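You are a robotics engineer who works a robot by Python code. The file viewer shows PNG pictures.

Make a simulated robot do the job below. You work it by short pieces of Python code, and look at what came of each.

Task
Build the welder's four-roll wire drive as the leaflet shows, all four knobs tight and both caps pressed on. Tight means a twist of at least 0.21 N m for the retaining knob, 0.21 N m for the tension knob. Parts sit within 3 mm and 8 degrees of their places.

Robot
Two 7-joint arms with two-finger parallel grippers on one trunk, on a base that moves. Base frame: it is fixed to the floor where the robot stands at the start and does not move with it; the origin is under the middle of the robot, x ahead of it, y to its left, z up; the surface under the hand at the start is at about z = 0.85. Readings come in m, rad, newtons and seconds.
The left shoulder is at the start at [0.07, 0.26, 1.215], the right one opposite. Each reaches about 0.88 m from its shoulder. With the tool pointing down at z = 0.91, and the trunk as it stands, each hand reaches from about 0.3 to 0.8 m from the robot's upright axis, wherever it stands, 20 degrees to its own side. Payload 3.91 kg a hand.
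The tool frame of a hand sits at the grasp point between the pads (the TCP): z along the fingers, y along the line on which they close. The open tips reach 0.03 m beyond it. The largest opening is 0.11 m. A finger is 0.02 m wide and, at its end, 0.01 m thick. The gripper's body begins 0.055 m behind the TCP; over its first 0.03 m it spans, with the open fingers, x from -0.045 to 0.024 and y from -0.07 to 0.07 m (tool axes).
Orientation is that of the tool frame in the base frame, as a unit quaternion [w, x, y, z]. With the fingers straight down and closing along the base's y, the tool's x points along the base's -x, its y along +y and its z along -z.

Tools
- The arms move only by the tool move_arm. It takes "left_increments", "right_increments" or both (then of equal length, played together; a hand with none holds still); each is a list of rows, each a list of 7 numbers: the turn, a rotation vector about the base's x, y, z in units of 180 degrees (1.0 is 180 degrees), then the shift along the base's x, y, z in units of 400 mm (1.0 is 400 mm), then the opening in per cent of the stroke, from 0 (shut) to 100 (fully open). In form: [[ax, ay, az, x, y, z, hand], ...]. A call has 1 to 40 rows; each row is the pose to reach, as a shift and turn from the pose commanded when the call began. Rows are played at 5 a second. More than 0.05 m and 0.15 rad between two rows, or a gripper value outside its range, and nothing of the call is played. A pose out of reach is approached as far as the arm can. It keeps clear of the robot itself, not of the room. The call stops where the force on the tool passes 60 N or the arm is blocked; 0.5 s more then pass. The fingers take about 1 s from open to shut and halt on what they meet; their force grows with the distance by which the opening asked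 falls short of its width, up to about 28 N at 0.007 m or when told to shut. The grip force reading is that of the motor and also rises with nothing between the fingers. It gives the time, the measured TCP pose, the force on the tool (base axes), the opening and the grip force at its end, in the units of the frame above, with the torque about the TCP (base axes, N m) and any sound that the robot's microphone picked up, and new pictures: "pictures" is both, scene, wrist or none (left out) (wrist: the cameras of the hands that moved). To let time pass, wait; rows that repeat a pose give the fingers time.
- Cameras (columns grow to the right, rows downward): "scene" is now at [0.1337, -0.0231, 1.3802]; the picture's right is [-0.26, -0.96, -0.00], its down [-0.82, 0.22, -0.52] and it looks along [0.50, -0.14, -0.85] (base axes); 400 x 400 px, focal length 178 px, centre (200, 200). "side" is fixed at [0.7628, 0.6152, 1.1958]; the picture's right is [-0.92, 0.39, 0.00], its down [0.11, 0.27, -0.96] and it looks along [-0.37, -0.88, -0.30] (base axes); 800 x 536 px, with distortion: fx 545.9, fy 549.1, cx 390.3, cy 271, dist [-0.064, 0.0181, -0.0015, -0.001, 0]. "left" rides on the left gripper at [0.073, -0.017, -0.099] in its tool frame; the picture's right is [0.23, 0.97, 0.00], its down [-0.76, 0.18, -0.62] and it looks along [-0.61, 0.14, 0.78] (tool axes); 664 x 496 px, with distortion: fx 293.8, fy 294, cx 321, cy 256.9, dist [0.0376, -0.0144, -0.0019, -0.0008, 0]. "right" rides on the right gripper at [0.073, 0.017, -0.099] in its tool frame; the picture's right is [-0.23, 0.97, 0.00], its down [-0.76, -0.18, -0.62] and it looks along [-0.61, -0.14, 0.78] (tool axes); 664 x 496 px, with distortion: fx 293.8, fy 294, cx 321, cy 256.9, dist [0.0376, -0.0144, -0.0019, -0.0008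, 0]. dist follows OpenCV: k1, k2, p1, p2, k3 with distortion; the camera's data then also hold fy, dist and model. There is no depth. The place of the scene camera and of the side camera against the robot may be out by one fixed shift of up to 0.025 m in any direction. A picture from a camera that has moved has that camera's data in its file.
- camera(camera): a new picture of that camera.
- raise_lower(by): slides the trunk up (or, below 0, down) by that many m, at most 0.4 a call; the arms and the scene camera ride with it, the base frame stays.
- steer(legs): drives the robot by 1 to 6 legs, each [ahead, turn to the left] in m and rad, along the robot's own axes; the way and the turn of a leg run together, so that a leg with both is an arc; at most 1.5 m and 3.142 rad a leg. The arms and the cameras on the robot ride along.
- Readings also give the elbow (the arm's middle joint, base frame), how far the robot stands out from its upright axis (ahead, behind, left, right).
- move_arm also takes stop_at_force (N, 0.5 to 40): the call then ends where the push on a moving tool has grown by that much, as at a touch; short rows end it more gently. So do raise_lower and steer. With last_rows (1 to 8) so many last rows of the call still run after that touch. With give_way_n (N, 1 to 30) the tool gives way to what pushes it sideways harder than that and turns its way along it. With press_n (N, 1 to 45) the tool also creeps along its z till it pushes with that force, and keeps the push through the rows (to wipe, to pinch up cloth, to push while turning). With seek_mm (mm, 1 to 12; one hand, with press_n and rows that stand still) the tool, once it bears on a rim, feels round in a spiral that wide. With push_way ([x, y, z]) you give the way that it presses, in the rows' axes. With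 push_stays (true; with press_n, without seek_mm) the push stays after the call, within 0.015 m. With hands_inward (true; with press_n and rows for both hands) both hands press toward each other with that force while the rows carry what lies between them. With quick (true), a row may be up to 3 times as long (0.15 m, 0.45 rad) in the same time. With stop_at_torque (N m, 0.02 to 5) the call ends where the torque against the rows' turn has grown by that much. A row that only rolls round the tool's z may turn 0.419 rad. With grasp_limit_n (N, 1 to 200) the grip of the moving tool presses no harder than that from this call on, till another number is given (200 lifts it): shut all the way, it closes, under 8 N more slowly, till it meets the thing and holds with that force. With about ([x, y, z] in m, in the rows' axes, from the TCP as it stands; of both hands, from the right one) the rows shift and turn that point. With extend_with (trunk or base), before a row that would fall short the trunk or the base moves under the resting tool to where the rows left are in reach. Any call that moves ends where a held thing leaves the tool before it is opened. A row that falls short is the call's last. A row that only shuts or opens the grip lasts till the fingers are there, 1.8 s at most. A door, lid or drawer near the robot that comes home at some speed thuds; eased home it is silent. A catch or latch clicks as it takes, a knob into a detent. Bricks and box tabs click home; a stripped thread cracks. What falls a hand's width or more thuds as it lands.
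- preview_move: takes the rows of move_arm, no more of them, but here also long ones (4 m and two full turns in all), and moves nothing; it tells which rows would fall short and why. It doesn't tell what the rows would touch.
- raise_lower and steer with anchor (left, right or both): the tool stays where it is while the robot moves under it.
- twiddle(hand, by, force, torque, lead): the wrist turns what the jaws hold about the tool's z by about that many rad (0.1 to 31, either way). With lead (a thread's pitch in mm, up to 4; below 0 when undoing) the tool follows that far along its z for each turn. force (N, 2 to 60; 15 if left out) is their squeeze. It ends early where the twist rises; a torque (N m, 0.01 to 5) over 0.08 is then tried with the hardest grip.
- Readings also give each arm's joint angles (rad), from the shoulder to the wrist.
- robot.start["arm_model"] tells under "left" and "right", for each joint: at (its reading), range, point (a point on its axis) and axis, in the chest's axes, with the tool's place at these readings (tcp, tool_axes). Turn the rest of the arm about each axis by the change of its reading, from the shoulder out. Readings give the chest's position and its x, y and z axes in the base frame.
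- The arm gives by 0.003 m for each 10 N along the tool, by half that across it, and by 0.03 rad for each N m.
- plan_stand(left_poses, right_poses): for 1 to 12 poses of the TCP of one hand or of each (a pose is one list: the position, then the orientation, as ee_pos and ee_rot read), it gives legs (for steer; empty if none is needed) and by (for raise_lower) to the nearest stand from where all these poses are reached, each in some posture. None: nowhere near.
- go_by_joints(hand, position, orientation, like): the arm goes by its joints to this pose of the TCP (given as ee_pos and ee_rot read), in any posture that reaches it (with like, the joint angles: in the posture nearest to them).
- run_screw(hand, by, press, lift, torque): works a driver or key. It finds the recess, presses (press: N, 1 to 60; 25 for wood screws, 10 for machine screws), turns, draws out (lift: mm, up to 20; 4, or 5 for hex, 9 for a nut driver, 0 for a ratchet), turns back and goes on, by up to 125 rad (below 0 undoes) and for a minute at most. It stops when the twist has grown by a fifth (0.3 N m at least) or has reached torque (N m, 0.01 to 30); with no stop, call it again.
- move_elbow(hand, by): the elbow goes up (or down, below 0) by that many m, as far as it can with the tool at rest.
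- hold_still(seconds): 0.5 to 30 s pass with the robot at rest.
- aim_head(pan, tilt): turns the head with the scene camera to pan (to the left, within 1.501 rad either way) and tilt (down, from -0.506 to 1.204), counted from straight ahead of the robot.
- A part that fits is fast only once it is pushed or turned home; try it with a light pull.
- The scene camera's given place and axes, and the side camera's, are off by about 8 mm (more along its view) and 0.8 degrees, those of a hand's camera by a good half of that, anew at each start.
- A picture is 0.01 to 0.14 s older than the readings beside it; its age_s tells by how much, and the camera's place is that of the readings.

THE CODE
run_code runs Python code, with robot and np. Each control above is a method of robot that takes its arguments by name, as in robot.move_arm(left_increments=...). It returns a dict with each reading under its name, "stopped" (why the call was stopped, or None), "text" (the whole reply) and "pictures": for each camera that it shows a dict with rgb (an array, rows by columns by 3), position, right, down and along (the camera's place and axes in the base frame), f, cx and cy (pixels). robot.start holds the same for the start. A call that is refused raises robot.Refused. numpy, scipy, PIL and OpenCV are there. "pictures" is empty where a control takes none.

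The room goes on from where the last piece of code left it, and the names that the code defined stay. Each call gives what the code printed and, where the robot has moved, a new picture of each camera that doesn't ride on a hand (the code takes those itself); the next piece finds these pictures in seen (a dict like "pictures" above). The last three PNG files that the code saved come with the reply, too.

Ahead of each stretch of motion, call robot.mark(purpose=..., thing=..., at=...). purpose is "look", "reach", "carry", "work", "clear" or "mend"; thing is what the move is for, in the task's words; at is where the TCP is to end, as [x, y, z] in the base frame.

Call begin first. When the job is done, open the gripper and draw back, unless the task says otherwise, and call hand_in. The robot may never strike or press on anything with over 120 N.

Request:
begin()

```text
The code runs in /workdir/runs/start0.
clock: 0.0
left_ee_pos: [0.4539, -0.0501, 1.224]
left_ee_rot: [0.0, 0.001, 1.0, 0.0]
left_contact_force: [0.4, -0.3, 0.0]
left_wrist_torque: [0.01, -0.02, 0.02]
left_finger_gap: 0.11
left_finger_force: 0.1
left_joint angles: [2.594, -0.194, -2.18, 1.524, -0.705, 1.03, -2.838]
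left_elbow: [0.2746, 0.1615, 1.5175]
right_ee_pos: [0.3665, -0.4623, 1.2323]
right_ee_rot: [0.0, -0.001, 1.0, 0.001]
right_contact_force: [-0.5, 0.6, 0.0]
right_wrist_torque: [0.0, 0.0, -0.01]
right_finger_gap: 0.1101
right_finger_force: 0.1
right_joint angles: [-0.054, 2.398, 0.278, 2.002, -1.299, 0.808, 2.265]
right_elbow: [0.1145, -0.5112, 1.4995]
trunk travel left (down, up): [-0.725, 0.215]
robot x, y, heading: [-0.0019, -0.0016, 0.002]
stands out: [0.504, 0.284, 0.327, 0.593]
chest position: [-0.0003, -0.0004, 1.2158]
chest axes: [[1.0, 0.0, -0.0001], [0.0, 1.0, 0.0002], [0.0001, -0.0002, 1.0]]
head pan, tilt: [-0.265, 1.025]
at 0 s; pictures: scene, side
```

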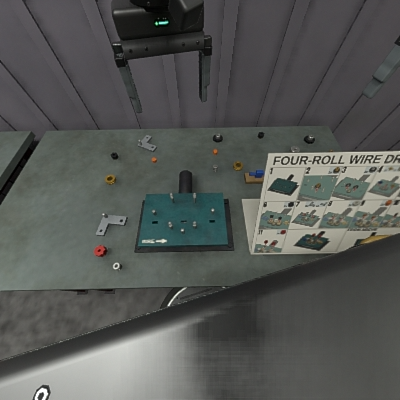

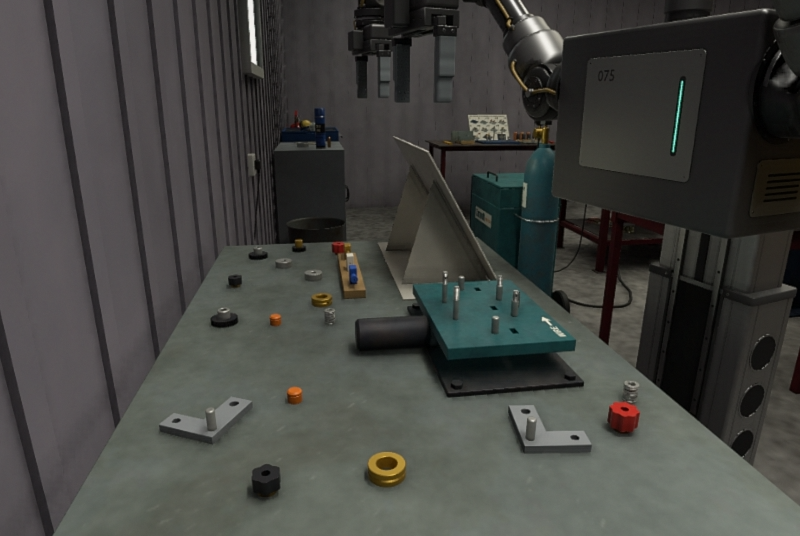

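```python
from PIL import Image
import cv2, json
print(robot.start.keys())
print(robot.start['arm_model'])
P={}
for c in ['scene','side','left','right']:
    r=robot.camera(camera=c)
    p=r['pictures'][c]; P[c]=p
    print(c,{k:v for k,v in p.items() if k!='rgb'})
Image.fromarray(P['scene']['rgb']).resize((1600,1600),Image.LANCZOS).save('scene.png')
Image.fromarray(P['left']['rgb']).resize((1328,992),Image.LANCZOS).save('left.png')
Image.fromarray(P['right']['rgb']).resize((1328,992),Image.LANCZOS).save('right.png')
```

```text
dict_keys(['stopped', 'text', 'clock', 'left_ee_pos', 'left_ee_rot', 'left_contact_force', 'left_wrist_torque', 'left_finger_gap', 'left_finger_force', 'left_joint angles', 'left_elbow', 'right_ee_pos', 'right_ee_rot', 'right_contact_force', 'right_wrist_torque', 'right_finger_gap', 'right_finger_force', 'right_joint angles', 'right_elbow', 'trunk travel left (down, up)', 'robot x, y, heading', 'stands out', 'chest position', 'chest axes', 'head pan, tilt', 'pictures', 'arm_model'])
{'left': {'at': [2.59443, -0.19303, -2.17957, 1.52402, -0.70424, 1.03044, -2.83773], 'range': [[-1.15192, 2.96706], [-0.40143, 2.56563], [-2.56563, 2.56563], [0.03491, 2.51327], [-1.46608, 1.46608], [-2.00713, 2.00713], [-3.00197, 3.00197]], 'point': [[0.0698, 0.1881, 0.0], [0.0698, 0.2604, 0.0], [0.1278, 0.2387, 0.0952], [0.2756, 0.163, 0.3038], [0.3906, -0.0306, 0.2395], [0.4541, -0.0505, 0.1996], [0.4541, -0.0505, 0.1446]], 'axis': [[0.0, -1.0, 0.0002], [-0.8541, 0.0001, 0.5202], [-0.5105, 0.1916, -0.8382], [0.7577, 0.5611, -0.3332], [-0.4909, 0.1537, -0.8575], [0.299, 0.9542, -0.0001], [0.0, 0.0002, 1.0]], 'slides': [False, False, False, False, False, False, False], 'tcp': [0.4541, -0.0505, 0.0096], 'tool_axes': [[-1.0, -0.0002, 0.0], [-0.0002, 1.0, -0.0002], [0.0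, -0.0002, -1.0]]}, 'right': {'at': [-0.05498, 2.39721, 0.27768, 2.00154, -1.29783, 0.80756, 2.26491], 'range': [[-1.15192, 2.96706], [-0.40143, 2.56563], [-2.56563, 2.56563], [0.03491, 2.51327], [-1.46608, 1.46608], [-2.00713, 2.00713], [-3.00197, 3.00197]], 'point': [[0.0698, -0.1875, 0.0001], [0.0698, -0.2599, 0.0001], [0.0744, -0.3367, 0.0835], [0.1152, -0.5099, 0.2822], [0.3296, -0.4182, 0.2615], [0.3655, -0.4613, 0.2079], [0.3655, -0.4613, 0.1529]], 'axis': [[0.0, -1.0, 0.0002], [-0.9985, 0.0, 0.0547], [0.0403, -0.6773, 0.7346], [-0.238, 0.7075, 0.6654], [0.4418, -0.5312, 0.7229], [0.7688, 0.6395, 0.0001], [0.0003, -0.0003, -1.0]], 'slides': [False, False, False, False, False, False, False], 'tcp': [0.3655, -0.4613, 0.0179], 'tool_axes': [[-1.0, 0.0002, -0.0003], [0.0002, 1.0, -0.0003], [0.0003, -0.0003, -1.0]]}}
scene {'position': array([ 0.1337, -0.0231,  1.3802]), 'right': array([-2.630e-01, -9.648e-01, -2.000e-04]), 'down': array([-0.8242,  0.2248, -0.5198]), 'along': array([ 0.5016, -0.1366, -0.8543]), 'f': 177.5, 'cx': 200.0, 'cy': 200.0, 'age_s': 0.029}
side {'position': array([0.7628, 0.6152, 1.1958]), 'right': array([-0.9227,  0.3856,  0.    ]), 'down': array([ 0.114 ,  0.2729, -0.9553]), 'along': array([-0.3684, -0.8814, -0.2957]), 'f': 545.9, 'cx': 390.3, 'cy': 271.0, 'fy': 549.1, 'dist': array([-0.064 ,  0.0181, -0.0015, -0.001 ,  0.    ]), 'model': 'radial', 'age_s': 0.07}
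left {'position': array([ 0.3817, -0.0695,  1.3231]), 'right': array([-0.2285,  0.9736, -0.0014]), 'down': array([0.7597, 0.1791, 0.6251]), 'along': array([ 0.6088,  0.1418, -0.7806]), 'f': 293.8, 'cx': 321.0, 'cy': 256.9, 'fy': 294.0, 'dist': array([ 0.0376, -0.0144, -0.0019, -0.0008,  0.    ]), 'model': 'radial', 'age_s': 0.033}
right {'position': array([ 0.2918, -0.4467,  1.3316]), 'right': array([0.2283, 0.9736, 0.0023]), 'down': array([ 0.76  , -0.1797,  0.6246]), 'along': array([ 0.6086, -0.1409, -0.7809]), 'f': 293.8, 'cx': 321.0, 'cy': 256.9, 'fy': 294.0, 'dist': array([ 0.0376, -0.0144, -0.0019, -0.0008,  0.    ]), 'model': 'radial', 'age_s': 0.044}
at 0 s; pictures: scene.png, left.png, right.png
```

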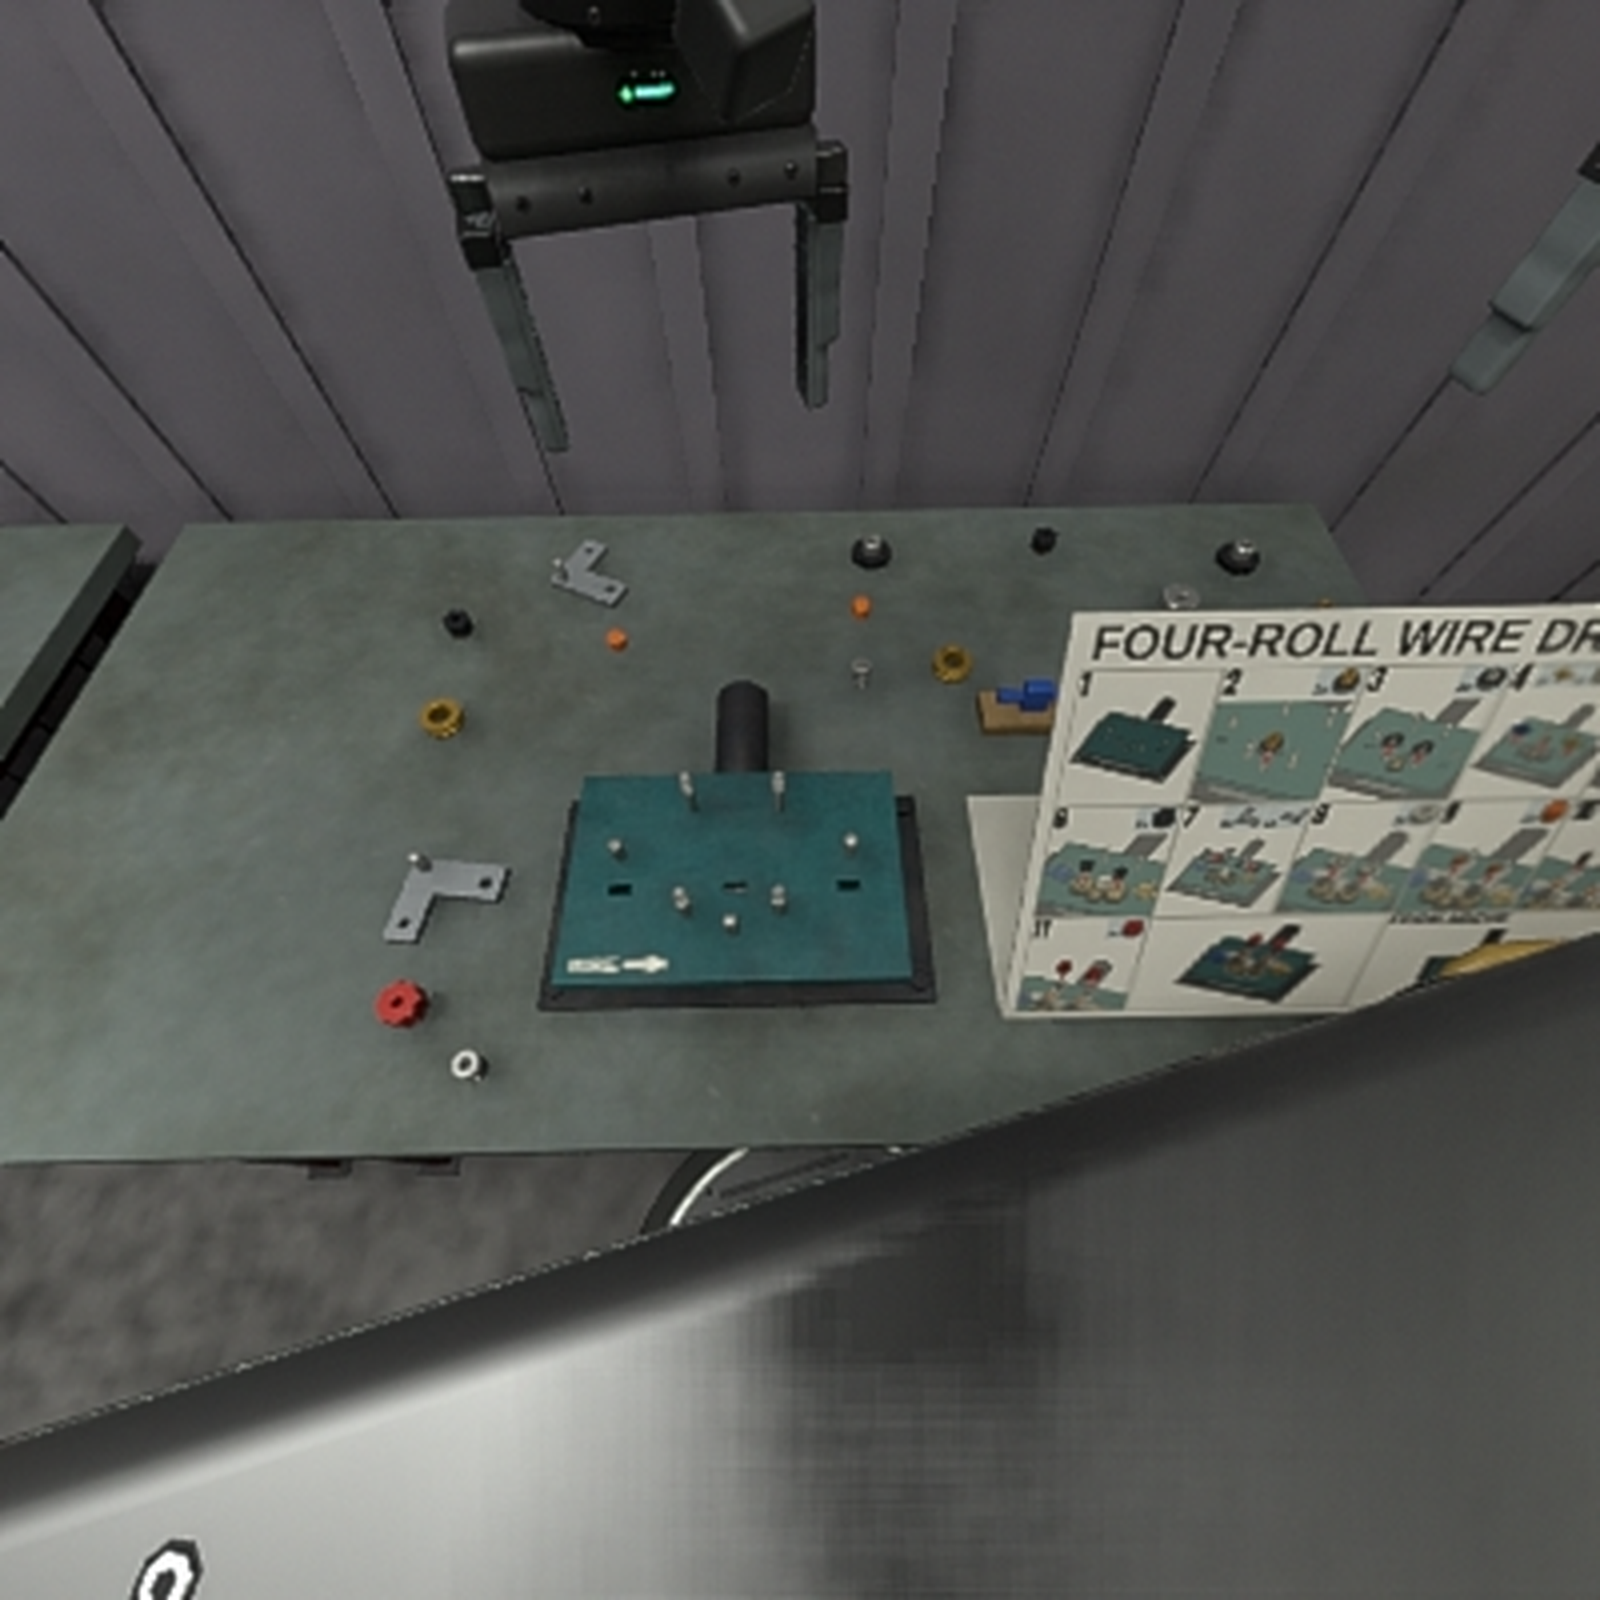

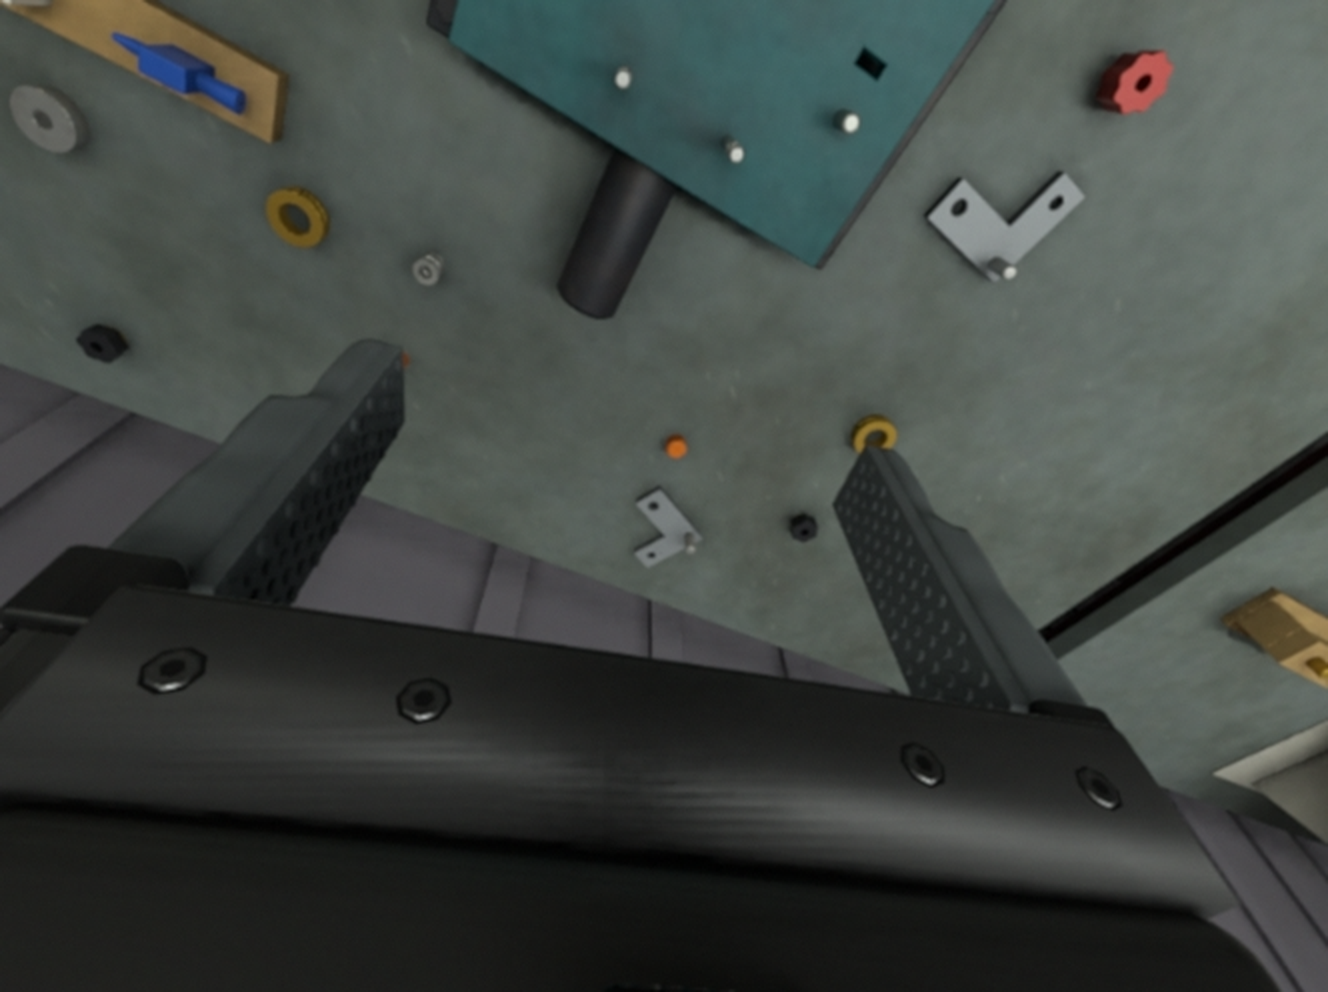

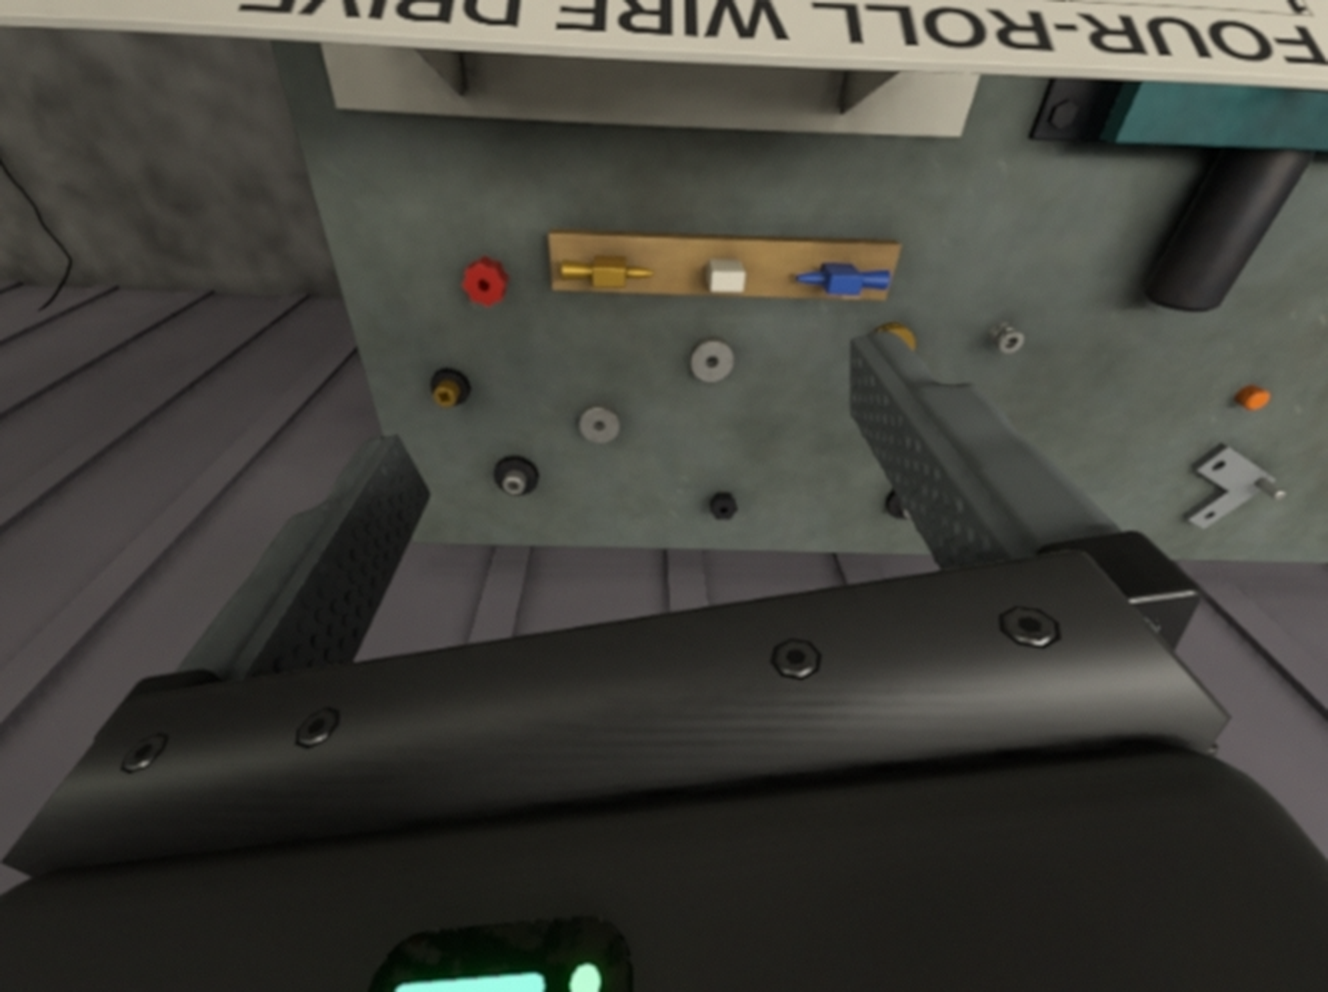

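```python
from scipy.spatial.transform import Rotation as Rot
np.set_printoptions(precision=4,suppress=True,linewidth=160)
def Kof(p): return np.array([[p['f'],0,p['cx']],[0,p.get('fy',p['f']),p['cy']],[0,0,1.]])
def Dof(p): return np.array(p.get('dist',np.zeros(5)),float)
def Rof(p):
    M=np.array([p['right'],p['down'],p['along']]).T
    u,s,vt=np.linalg.svd(M); return u@vt
def ray(p,uv):
    n=cv2.undistortPoints(np.array([[uv]],float),Kof(p),Dof(p))[0,0]
    d=Rof(p)@np.array([n[0],n[1],1]); return np.array(p['position']),d/np.linalg.norm(d)
def onz(p,uv,z):
    o,d=ray(p,uv); return o+d*(z-o[2])/d[2]
def proj(p,X):
    X=np.atleast_2d(np.array(X,float)); c=(X-p['position'])@Rof(p)
    uv,_=cv2.projectPoints(c,np.zeros(3),np.zeros(3),Kof(p),Dof(p)); return uv[:,0]
def tri(obs):
    A=np.zeros((3,3));b=np.zeros(3)
    for p,uv in obs:
        o,d=ray(p,uv);M=np.eye(3)-np.outer(d,d);A+=M;b+=M@o
    X=np.linalg.solve(A,b)
    return X,[np.round(proj(p,X)[0]-uv,1) for p,uv in obs]
def crop(p,box,s,name=None):
    im=p['rgb'] if isinstance(p,dict) else p
    I=Image.fromarray(im).crop(box).resize(((box[2]-box[0])*s,(box[3]-box[1])*s),Image.BICUBIC)
    if name:I.save(name)
    return I
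P0=dict(P)
crop(P['side'],(380,240,680,460),5,'a.png')
crop(P['side'],(180,220,420,350),6,'b.png')
crop(P['side'],(140,370,440,510),5,'c.png')
h=lambda u,v:(u/2-0.25,v/2-0.25)
q=lambda u,v:(u/4-0.375,v/4-0.375)
print('cap1',tri([(P['left'],h(677,448)),(P['right'],h(1254,397))]), tri([(P['left'],h(677,448)),(P['side'],(294,391))]),tri([(P['scene'],q(617,638)),(P['side'],(294,391))]))
print('knob',tri([(P['left'],h(98,346)),(P['right'],h(723,509))]))
print('proll',tri([(P['left'],h(42,120)),(P['right'],h(712,361))]))
for n,uv in dict(tl=(1074,613),bl=(1005,1017),basefar=(968,797)).items():
    print(n,onz(P['scene'],q(*uv),0.85))
print(tri([(P['scene'],q(1074,613)),(P['side'],(428,153))]))
for uv in [(394,138),(428,153),(497,283),(378,243),(402,297)]:
    print(uv,ray(P['side'],uv),onz(P['side'],uv,0.85))
for uv in [(187,524),(1312,505),(0,1163),(900,1145)]: print('table',onz(P['scene'],q(*uv),0.85))
```

```text
cap1 (array([0.6665, 0.0305, 0.8469]), [array([ 0.1, -0.2]), array([-0. ,  0.2])]) (array([0.6494, 0.0283, 0.8659]), [array([ 1.9, -2.6]), array([-4.4, -1.9])]) (array([0.6505, 0.0245, 0.8686]), [array([-0.6,  2.4]), array([-6.1, -5.2])])
knob (array([ 0.6729, -0.4505,  0.8608]), [array([ 0.4, -1. ]), array([0. , 0.8])])
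proll (array([ 0.5136, -0.4368,  0.8592]), [array([ 0.3, -1.6]), array([-0. ,  1.2])])
tl [ 0.5922 -0.4424  0.85  ]
bl [ 0.2259 -0.2038  0.85  ]
basefar [ 0.411 -0.25   0.85 ]
(array([ 0.3498, -0.2219,  1.1195]), [array([-1.2,  3.9]), array([-3. , -3.6])])
(394, 138) (array([0.7628, 0.6152, 1.1958]), array([-0.391 , -0.9183, -0.0619])) [-1.4206 -4.5127  0.85  ]
(428, 153) (array([0.7628, 0.6152, 1.1958]), array([-0.4456, -0.8909, -0.0877])) [-0.9936 -2.8966  0.85  ]
(497, 283) (array([0.7628, 0.6152, 1.1958]), array([-0.5364, -0.7847, -0.3107])) [ 0.1658 -0.2581  0.85  ]
(378, 243) (array([0.7628, 0.6152, 1.1958]), array([-0.3528, -0.9026, -0.2466])) [ 0.2681 -0.6503  0.85  ]
(402, 297) (array([0.7628, 0.6152, 1.1958]), array([-0.3822, -0.859 , -0.3405])) [ 0.3746 -0.2572  0.85  ]
table [0.99   0.4742 0.85  ]
table [ 0.6799 -0.7919  0.85  ]
table [0.3132 0.4826 0.85  ]
table [ 0.1655 -0.1006  0.85  ]
at 0 s; pictures: a.png, b.png, c.png
```

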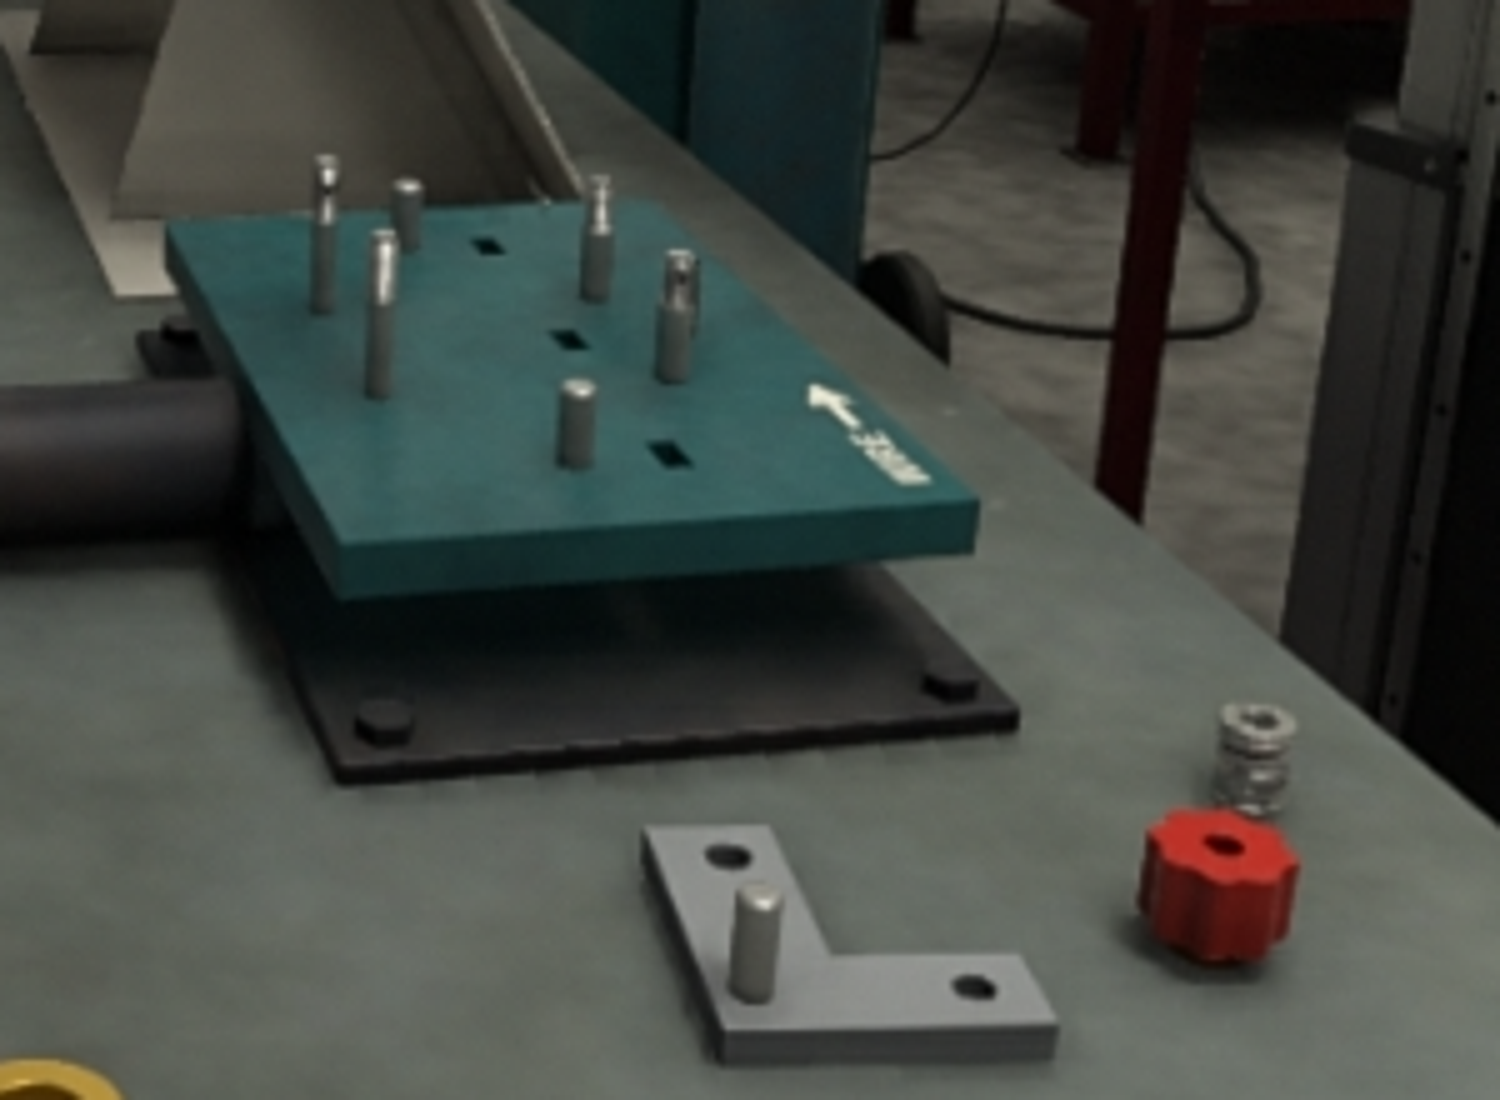

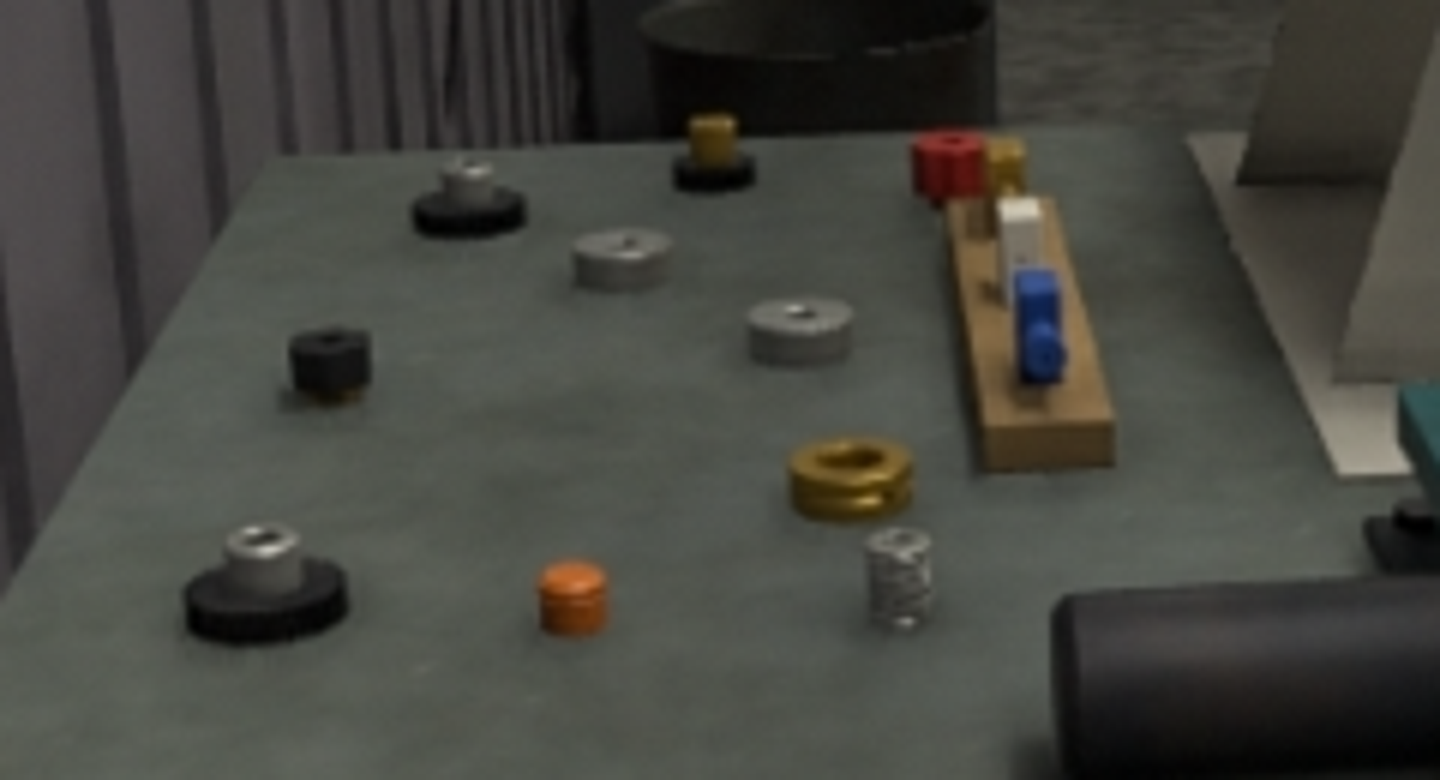

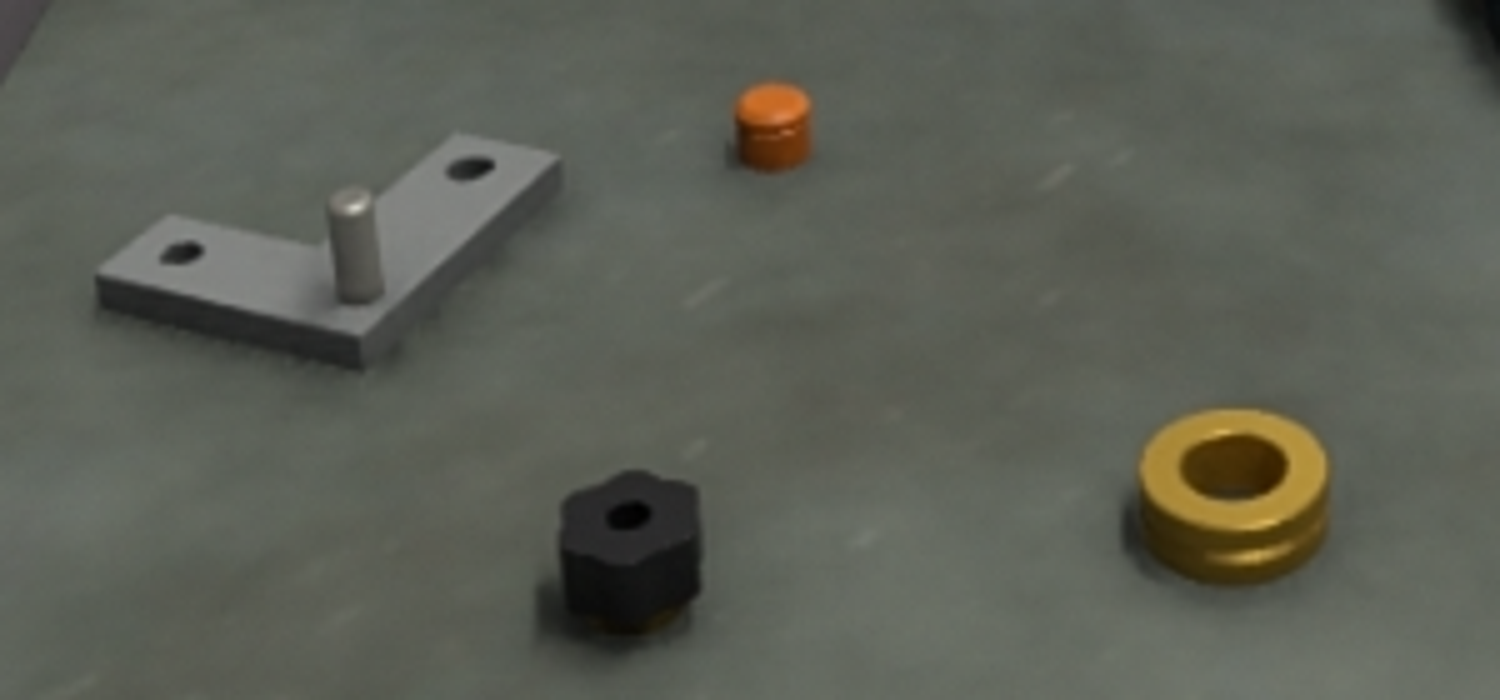

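```python
S=robot.start
def Rq(q): return Rot.from_quat([q[1],q[2],q[3],q[0]])
def qR(R): x,y,z,w=R.as_quat(); return [w,x,y,z]
RD=Rot.from_matrix(np.diag([-1.,1,-1]))
def Rz(a): return Rot.from_rotvec([0,0,np.radians(a)])
def down(yaw): return Rz(yaw)*RD
def yawof(R): 
    m=(R*RD.inv()).as_matrix(); return np.degrees(np.arctan2(m[1,0]-m[0,1],m[0,0]+m[1,1]))
def pose(hand,r=None):
    r=r or S; return np.array(r[hand+'_ee_pos'],float),Rq(r[hand+'_ee_rot'])
# camera in tool frame as given
CT={}
for hd in ['left','right']:
    p,R=pose(hd); CT[hd]=(R.inv().apply(P0[hd]['position']-p),R.inv().as_matrix()@Rof(P0[hd])); print(hd,CT[hd])
def fake(hand,p,R):
    d=dict(P0[hand]); t,M=CT[hand]; M=R.as_matrix()@M
    d.update(position=p+R.apply(t),right=M[:,0],down=M[:,1],along=M[:,2]); return d
def fk(hand,qj,chest=None):
    m=robot.start['arm_model'][hand]; chest=np.array(S['chest position'] if chest is None else chest)
    R=np.eye(3);t=np.zeros(3);pts=[];axs=[]
    for i in range(7):
        a=R@np.array(m['axis'][i]);a/=np.linalg.norm(a);c=R@np.array(m['point'][i])+t
        pts.append(c+chest);axs.append(a)
        Ri=Rot.from_rotvec(a*(qj[i]-m['at'][i])).as_matrix(); R=Ri@R; t=Ri@(t-c)+c
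    return R@np.array(m['tcp'])+t+chest,Rot.from_matrix(R@np.array(m['tool_axes']).T),np.array(pts),np.array(axs)
for uv in [(337,110),(962,135)]: print('base far',onz(P0['right'],h(*uv),0.85))
for z in [1.08,1.1,1.12]:
    print(z,[onz(P0['right'],h(*uv),z) for uv in [(0,30),(1328,88)]],onz(P0['scene'],q(1074,613),z))
def rowto(hand,p,R,op=100):
    p0,R0=pose(hand); return list((R*R0.inv()).as_rotvec()/np.pi)+list((np.array(p)-p0)/0.4)+[op]
u=np.array([-0.25,-0.968,0]); 
BL=np.array([0.205,-0.21,0.855]);TL=np.array([0.345,-0.245,1.10]); LEAF=np.array([TL,TL+u*0.42,BL+u*0.42,BL])
for p,tilt,yaw in [((0.14,-0.50,1.17),25,0),((0.12,-0.48,1.15),28,0),((0.10,-0.50,1.12),35,5),((0.10,-0.55,1.13),32,15),((0.08,-0.45,1.12),35,0)]:
    R=Rz(yaw-14)*Rot.from_rotvec([0,-np.radians(tilt),0])*Rz(14)*RD
    print(p,tilt,proj(fake('right',np.array(p),R),LEAF).round().tolist())
    print(robot.preview_move(right_increments=[rowto('right',p,R)])['text'])
```

```text
left (array([ 0.0722, -0.0195, -0.0991]), array([[ 0.2304, -0.7594, -0.6085],
       [ 0.9731,  0.1807,  0.143 ],
       [ 0.0014, -0.6251,  0.7806]]))
right (array([ 0.0747,  0.0159, -0.0993]), array([[-0.2303, -0.7596, -0.6083],
       [ 0.9731, -0.18  , -0.1436],
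       [-0.0003, -0.625 ,  0.7806]]))
base far [ 0.2849 -0.6531  0.85  ]
base far [ 0.3947 -0.2449  0.85  ]
1.08 [array([ 0.2443, -0.6494,  1.08  ]), array([ 0.3605, -0.22  ,  1.08  ])] [ 0.3933 -0.2605  1.08  ]
1.1 [array([ 0.2481, -0.6333,  1.1   ]), array([ 0.355, -0.238,  1.1  ])] [ 0.376  -0.2447  1.1   ]
1.12 [array([ 0.2519, -0.6172,  1.12  ]), array([ 0.3496, -0.256 ,  1.12  ])] [ 0.3587 -0.2289  1.12  ]
(0.14, -0.5, 1.17) 25 [[638.0, 255.0], [189.0, 249.0], [179.0, -90.0], [661.0, -68.0]]
right hand would fall short: row 1 (row 1: joint 2, 4 at its end (1 is at the shoulder); short by 0.088 m and 0.157 rad; the last pose is in reach with the trunk moved by -0.1 m; with extend_with the robot looks for a place from which the rows are in reach)
(0.12, -0.48, 1.15) 28 [[608.0, 275.0], [180.0, 270.0], [160.0, -65.0], [648.0, -47.0]]
right hand would fall short: row 1 (row 1: joint 2, 4 at its end (1 is at the shoulder); short by 0.129 m and 0.244 rad; the last pose is in reach with the trunk moved by -0.1 m; with extend_with the robot looks for a place from which the rows are in reach)
(0.1, -0.5, 1.12) 35 [[586.0, 291.0], [189.0, 280.0], [164.0, -97.0], [673.0, -19.0]]
right hand would fall short: row 1 (row 1: joint 2, 4 at its end (1 is at the shoulder); short by 0.159 m and 0.349 rad; the last pose is in reach with the trunk moved by -0.15 m; with extend_with the robot looks for a place from which the rows are in reach)
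(0.1, -0.55, 1.13) 32 [[561.0, 300.0], [205.0, 272.0], [232.0, -115.0], [637.0, 49.0]]
right hand would fall short: row 1 (row 1: joint 2, 5 at its end (1 is at the shoulder); short by 0.004 m and 0.0 rad; another posture of the arm reaches the last pose; with extend_with the robot looks for a place from which the rows are in reach)
(0.08, -0.45, 1.12) 35 [[557.0, 292.0], [178.0, 288.0], [139.0, -29.0], [625.0, -15.0]]
right hand would fall short: row 1 (row 1: joint 4 at its end (1 is at the shoulder); short by 0.194 m and 0.384 rad; the last pose is in reach with the trunk moved by -0.2 m; with extend_with the robot looks for a place from which the rows are in reach)
at 0 s; pictures: scene, side
```

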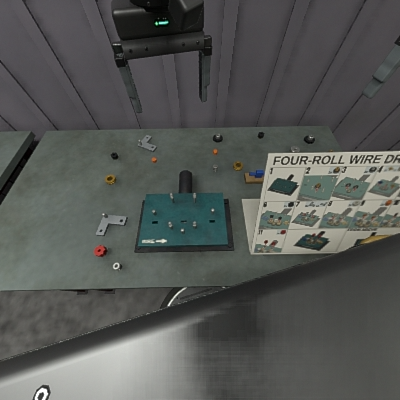

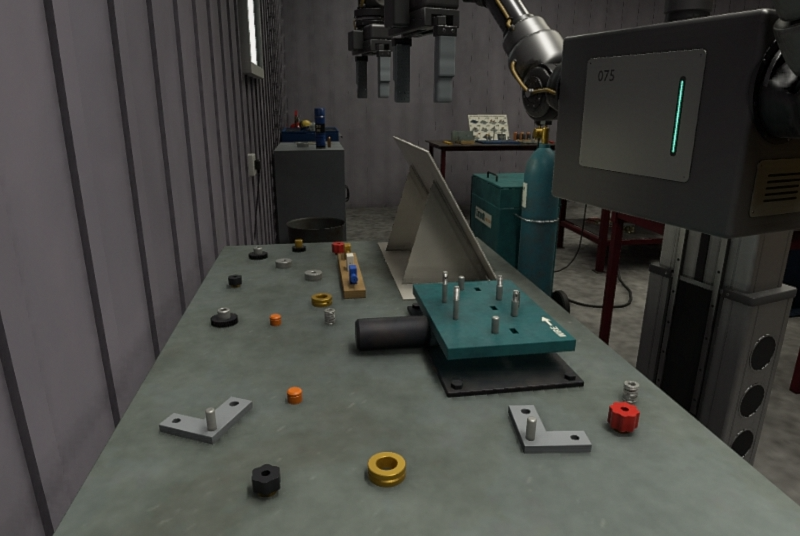

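```python
from scipy.optimize import minimize, least_squares
from scipy.ndimage import distance_transform_edt
m=np.zeros((496,664),np.uint8)
poly=np.array([(0,860),(135,685),(180,670),(290,515),(385,435),(400,437),(430,495),(355,660),(940,570),(850,410),(850,345),(878,332),(925,382),(970,383),(1120,535),(1145,535),(1197,595),(1228,715),(1328,860),(1328,992),(0,992)])//2
cv2.fillPoly(m,[poly.astype(np.int32)],1)
big=np.ones((496+1200,664+1200),np.uint8); big[600:1096,600:1264]=m
SD=distance_transform_edt(big)-distance_transform_edt(1-big)
from scipy.ndimage import map_coordinates
TL=np.array([0.357,-0.243,1.105]);BL=np.array([0.215,-0.205,0.855]);W=0.41;u=np.array([-0.262,-0.965,0]);v=BL-TL
nl=np.cross(v,u);nl/=np.linalg.norm(nl);print(nl)
G=np.array([TL+u*W*a+v*b for a in np.linspace(0.03,0.97,7) for b in np.linspace(0.17,0.97,4)])
def pin(p,X):
    c=(X-p['position'])@np.array([p['right'],p['down'],p['along']]).T
    z=np.maximum(c[:,2],0.02); return np.c_[c[:,0]/z*p['f']+p['cx'],c[:,1]/z*p['f']+p['cy']]
def leafdist(X):
    d=X-TL;a=np.clip(d@u,0,W);b=np.clip(d@v/(v@v),0,1)
    return np.linalg.norm(d-a[:,None]*u-b[:,None]*v,axis=1)
RNG={hd:np.array(robot.start['arm_model'][hd]['range']) for hd in ['left','right']}
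q0=np.array(S['right_joint angles'])
def cost(qj,verbose=False):
    p,R,pts,_=fk('right',qj);c=fake('right',p,R)
    uv=pin(c,G);du=pin(c,G+u*0.001)-uv;dv=pin(c,G+v/np.linalg.norm(v)*0.001)-uv
    ar=np.sqrt(np.abs(du[:,0]*dv[:,1]-du[:,1]*dv[:,0]))
    sd=map_coordinates(SD,[uv[:,1]+600,uv[:,0]+600],order=1,mode='nearest')
    body=np.array([p+R.apply(x) for x in [(0,0.065,0.03),(0,-0.065,0.03),(-0.045,0.07,-0.06),(-0.045,-0.07,-0.06),(0.09,0.02,-0.09)]])
    cl=leafdist(body).min()
    ch=np.maximum(0,body[:,1].max()+0.36)+np.maximum(0,pts[5][1]+0.40)
    C=-np.log(ar).mean()+0.0005*(np.maximum(sd+3,0)**2).mean()+200*max(0,0.05-cl)**2*10+100*ch**2+0.02*((qj-q0)**2).sum()+200*max(0,0.92-body[:,2].min())**2
    if verbose: print(round(C,3),'q',qj,'p',p,'z',R.apply([0,0,1]),'y',R.apply([0,1,0]),'px/mm',ar.min().round(2),ar.mean().round(2),'hid',(sd>0).sum(),'cl',cl.round(3),'elbow',pts[3])
    return C
res=[]
rng=np.random.default_rng(0)
bd=[(a+0.12,b-0.12) for a,b in RNG['right']]
for k in range(8):
    x=np.clip(q0+rng.normal(size=7)*0.4*(k>0),[b[0] for b in bd],[b[1] for b in bd])
    r=minimize(cost,x,bounds=bd,method='L-BFGS-B',options=dict(maxiter=80,eps=1e-4));res.append(r.x);cost(r.x,True)
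```

```text
[-0.8319  0.2259  0.5069]
0.014 q [ 0.8697  2.2266 -0.5483  2.3933 -1.3327  0.6282  2.1298] p [ 0.2018 -0.5202  1.1375] z [ 0.1331  0.1139 -0.9845] y [0.0424 0.9918 0.1204] px/mm 0.79 1.05 hid 6 cl 0.049 elbow [-0.08   -0.57    1.3768]
0.232 q [2.7461 0.5892 1.2564 2.3933 0.9898 0.4278 1.5794] p [ 0.1424 -0.5515  1.0725] z [ 0.3922  0.1363 -0.9097] y [-0.0165  0.9898  0.1412] px/mm 0.95 1.17 hid 10 cl 0.05 elbow [ 0.1753 -0.4951  1.4948]
0.43 q [-0.046   2.1856 -0.1435  1.8459 -1.1491  1.006   2.1156] p [ 0.3296 -0.517   1.1365] z [-0.1293  0.4351 -0.891 ] y [0.1891 0.8929 0.4086] px/mm 0.38 0.77 hid 10 cl 0.047 elbow [ 0.11   -0.5719  1.429 ]
-0.016 q [ 0.9263  2.4456 -0.973   2.3933 -0.7896  0.747   2.0547] p [ 0.1876 -0.486   1.1236] z [ 0.2961  0.4067 -0.8643] y [-0.0246  0.9078  0.4188] px/mm 0.72 1.13 hid 6 cl 0.049 elbow [-0.1391 -0.5225  1.3945]
0.014 q [ 0.8654  2.2314 -0.551   2.3933 -1.3245  0.6275  2.13  ] p [ 0.2017 -0.5202  1.1375] z [ 0.1333  0.1141 -0.9845] y [0.0429 0.9918 0.1207] px/mm 0.79 1.05 hid 6 cl 0.049 elbow [-0.0804 -0.569   1.3783]
8.912 q [-1.0319  0.6001 -2.4456  2.3933 -1.3461  1.8871  2.882 ] p [-0.061  -0.2867  1.2247] z [ 0.933   0.1351 -0.3334] y [-0.0641  0.9744  0.2155] px/mm 0.68 1.09 hid 13 cl 0.346 elbow [-0.2203 -0.4577  1.0703]
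0.013 q [ 0.8511  2.3554 -0.7016  2.3933 -0.9062  0.8067  2.2245] p [ 0.2126 -0.4692  1.1513] z [ 0.2148  0.3835 -0.8982] y [-0.0057  0.9201  0.3915] px/mm 0.67 1.08 hid 7 cl 0.049 elbow [-0.1053 -0.5421  1.4007]
0.653 q [-0.6222  1.5914 -0.1255  1.1526 -0.8253  1.8213  2.882 ] p [ 0.2962 -0.6027  0.9851] z [ 0.288   0.9565 -0.0457] y [ 0.9171 -0.2618  0.3007] px/mm 0.2 0.88 hid 11 cl 0.049 elbow [ 0.0969 -0.6387  1.2013]
at 0 s; pictures: none, as the robot has not moved
```

```python
lib=r'''
from scipy.spatial.transform import Slerp
from scipy.interpolate import PchipInterpolator
OP={'left':100.,'right':100.} if 'OP' not in globals() else OP
LOG=[] if 'LOG' not in globals() else LOG
def upd(r):
    global S
    if 'left_ee_pos' in r and 'right_ee_pos' in r: S=r
    else:
        S=dict(S); S.update(r)
    return r
def path(hand,wps,step=0.036,astep=0.12,rnd=0.04,endslow=True):
    """wps: list of (pos, Rot or None, opening mm or None); corners rounded; returns absolute poses"""
    p0,R0=pose(hand); ps=[p0];Rs=[R0];os_=[OP[hand]]
    for w in wps:
        w=list(w)+[None]*(3-len(w))
        ps.append(np.array(w[0],float));Rs.append(w[1] if w[1] is not None else Rs[-1]);os_.append(os_[-1] if w[2] is None else w[2]/1.1)
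    n=len(ps); rv=[np.zeros(3)]
    for i in range(1,n):
        d=(Rs[i]*R0.inv()).as_rotvec(); a=np.linalg.norm(d)
        if a>1e-6:
            c=[d,d-d/a*2*np.pi]; d=min(c,key=lambda x:np.linalg.norm(x-rv[-1]))
        rv.append(d)
    X=np.c_[np.array(ps),np.array(rv),np.array(os_)]
    dense=[X[0]]
    for i in range(1,n):
        if i<n-1:
            l1=np.linalg.norm(ps[i]-ps[i-1]);l2=np.linalg.norm(ps[i+1]-ps[i])
            r_=rnd[i-1] if hasattr(rnd,'__len__') else rnd
            f1=min(0.45,r_/max(l1,1e-6));f2=min(0.45,r_/max(l2,1e-6))
            A=X[i]+(X[i-1]-X[i])*f1;B=X[i]+(X[i+1]-X[i])*f2
            for t in np.linspace(0,1,12): dense.append((1-t)**2*A+2*t*(1-t)*X[i]+t*t*B)
        else: dense.append(X[i])
    D=np.array(dense);dd=np.diff(D,axis=0)
    ds=np.maximum(np.maximum(np.linalg.norm(dd[:,:3],axis=1)/step,np.linalg.norm(dd[:,3:6],axis=1)/astep),1e-6)
    s=np.r_[0,np.cumsum(ds)];L=s[-1]
    N=max(1,int(np.ceil(L+(1.7 if L>0.3 else 0))))
    w=np.ones(N)
    if N>=3: w[0]=0.5;w[-1]=0.3;w[-2]=min(w[-2],0.7)
    t=np.cumsum(w)/w.sum()*L
    return np.array([np.interp(t,s,D[:,k]) for k in range(7)]).T
def torows(hand,A):
    p0,_=pose(hand)
    return [[*(a[3:6]/np.pi),*((a[:3]-p0)/0.4),float(np.clip(a[6],0,100))] for a in A]
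def rep(r,hand):
    p,R=pose(hand); z=R.apply([0,0,1])
    print(f"[{r.get('clock')}] {hand} p={p} yaw={yawof(R):.1f} z={z[:2].round(3)} F={S[hand+'_contact_force']} T={S[hand+'_wrist_torque']} gap={S[hand+'_finger_gap']} gf={S[hand+'_finger_force']} stop={r.get('stopped')}")
    for k in r:
        if k not in robot.start and k not in('pictures',): print('   ',k,':',r[k])
    ex=[l for l in r['text'].split('\n') if not any(l.startswith(k+':') for k in r)]
    if ex: print('   ',ex)
def mv(hand,rows,**kw):
    rows=[[float(x) for x in r_] for r_ in rows]
    r=upd(getattr(robot,'move_arm')(**{hand+'_increments':rows},**kw)); OP[hand]=rows[-1][6]; rep(r,hand); return r
def go(hand,wps,step=0.036,astep=0.12,rnd=0.04,hold=0,**kw):
    rows=torows(hand,path(hand,wps,step,astep,rnd)); rows+= [rows[-1]]*hold
    return mv(hand,rows,**kw)
def prev(hand,wps,**kw):
    rows=torows(hand,path(hand,wps,**kw)); print(len(rows),robot.preview_move(**{hand+'_increments':[[float(x) for x in r_] for r_ in rows]})['text'])
def snap(c,n=1,tag=None):
    ims=[]
    for i in range(n):
        r=robot.camera(camera=c);p=r['pictures'][c];ims.append(p['rgb'].astype(float))
    p=dict(p);p['rgb']=np.mean(ims,0).round().astype(np.uint8);p['cam']=c;p['tag']=tag
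    if c in('left','right'): p['tp'],p['tR']=pose(c);p['gap']=S[c+'_finger_gap']
    LOG.append(p);p['i']=len(LOG)-1;return p
'''
exec(lib)
for hd in ['left','right']:
    p=P0[hd];p['cam']=hd;p['tp'],p['tR']=pose(hd);p['gap']=0.11;p['i']=len(LOG);LOG.append(p)
p1,R1,_,_=fk('right',res[0])
wps=[((0.24,-0.505,1.215),down(0)*Rot.identity()),(p1+[-0.003,0,0.005],R1)]
wps[0]=(wps[0][0],Slerp([0,1],Rot.concatenate([pose('right')[1],R1]))(0.6))
prev('right',wps)
```

```text
8 every row is in reach
at 0 s; pictures: scene, side
```

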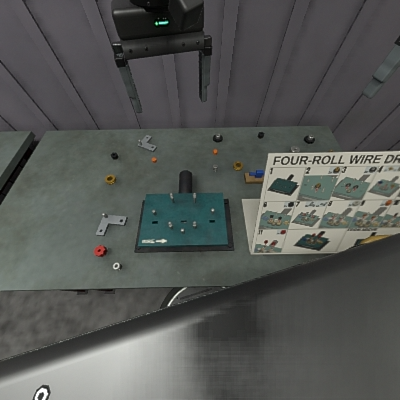

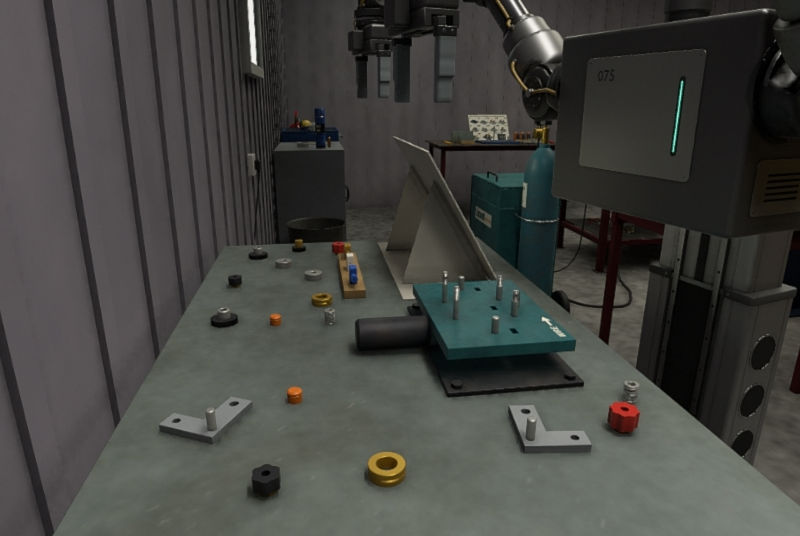

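```python
robot.mark(purpose='look',thing='leaflet',at=[float(x) for x in wps[-1][0]])
r=go('right',wps)
L1=snap('right',6,'leaflet')
def rect(p,O,U,V,w,hh,s):
    a,b=np.meshgrid(np.arange(int(w*s))/s,np.arange(int(hh*s))/s)
    X=O+a.reshape(-1,1)*U+b.reshape(-1,1)*V
    uv=fproj(p,X).astype(np.float32).reshape(a.shape+(2,))
    return cv2.remap(p['rgb'],uv[...,0],uv[...,1],cv2.INTER_CUBIC)
def fproj(p,X):
    c=(np.atleast_2d(X)-p['position'])@Rof(p);x=c[:,0]/c[:,2];y=c[:,1]/c[:,2];k1,k2,p1,p2,k3=Dof(p);r2=x*x+y*y
    g=1+k1*r2+k2*r2*r2
    return np.c_[(x*g+2*p1*x*y+p2*(r2+2*x*x))*p['f']+p['cx'],(y*g+p1*(r2+2*y*y)+2*p2*x*y)*p.get('fy',p['f'])+p['cy']]
vn=v/np.linalg.norm(v)
I=rect(L1,TL-u*0.02-vn*0.01,u,vn,0.45,0.32,3800)
Image.fromarray(I).save('a.png')
crop(L1,(0,0,664,496),2,'b.png')
```

```text
[2.3] right p=[ 0.1977 -0.518   1.1405] yaw=-3.1 z=[0.133 0.112] F=[0.2, 0.3, 0.4] T=[0.02, -0.01, 0.0] gap=0.1101 gf=0.1 stop=None
    right joints allow a turn about the tool's z of : [0.873, -5.061]
at 2 s; pictures: scene, side, a.png, b.png
```

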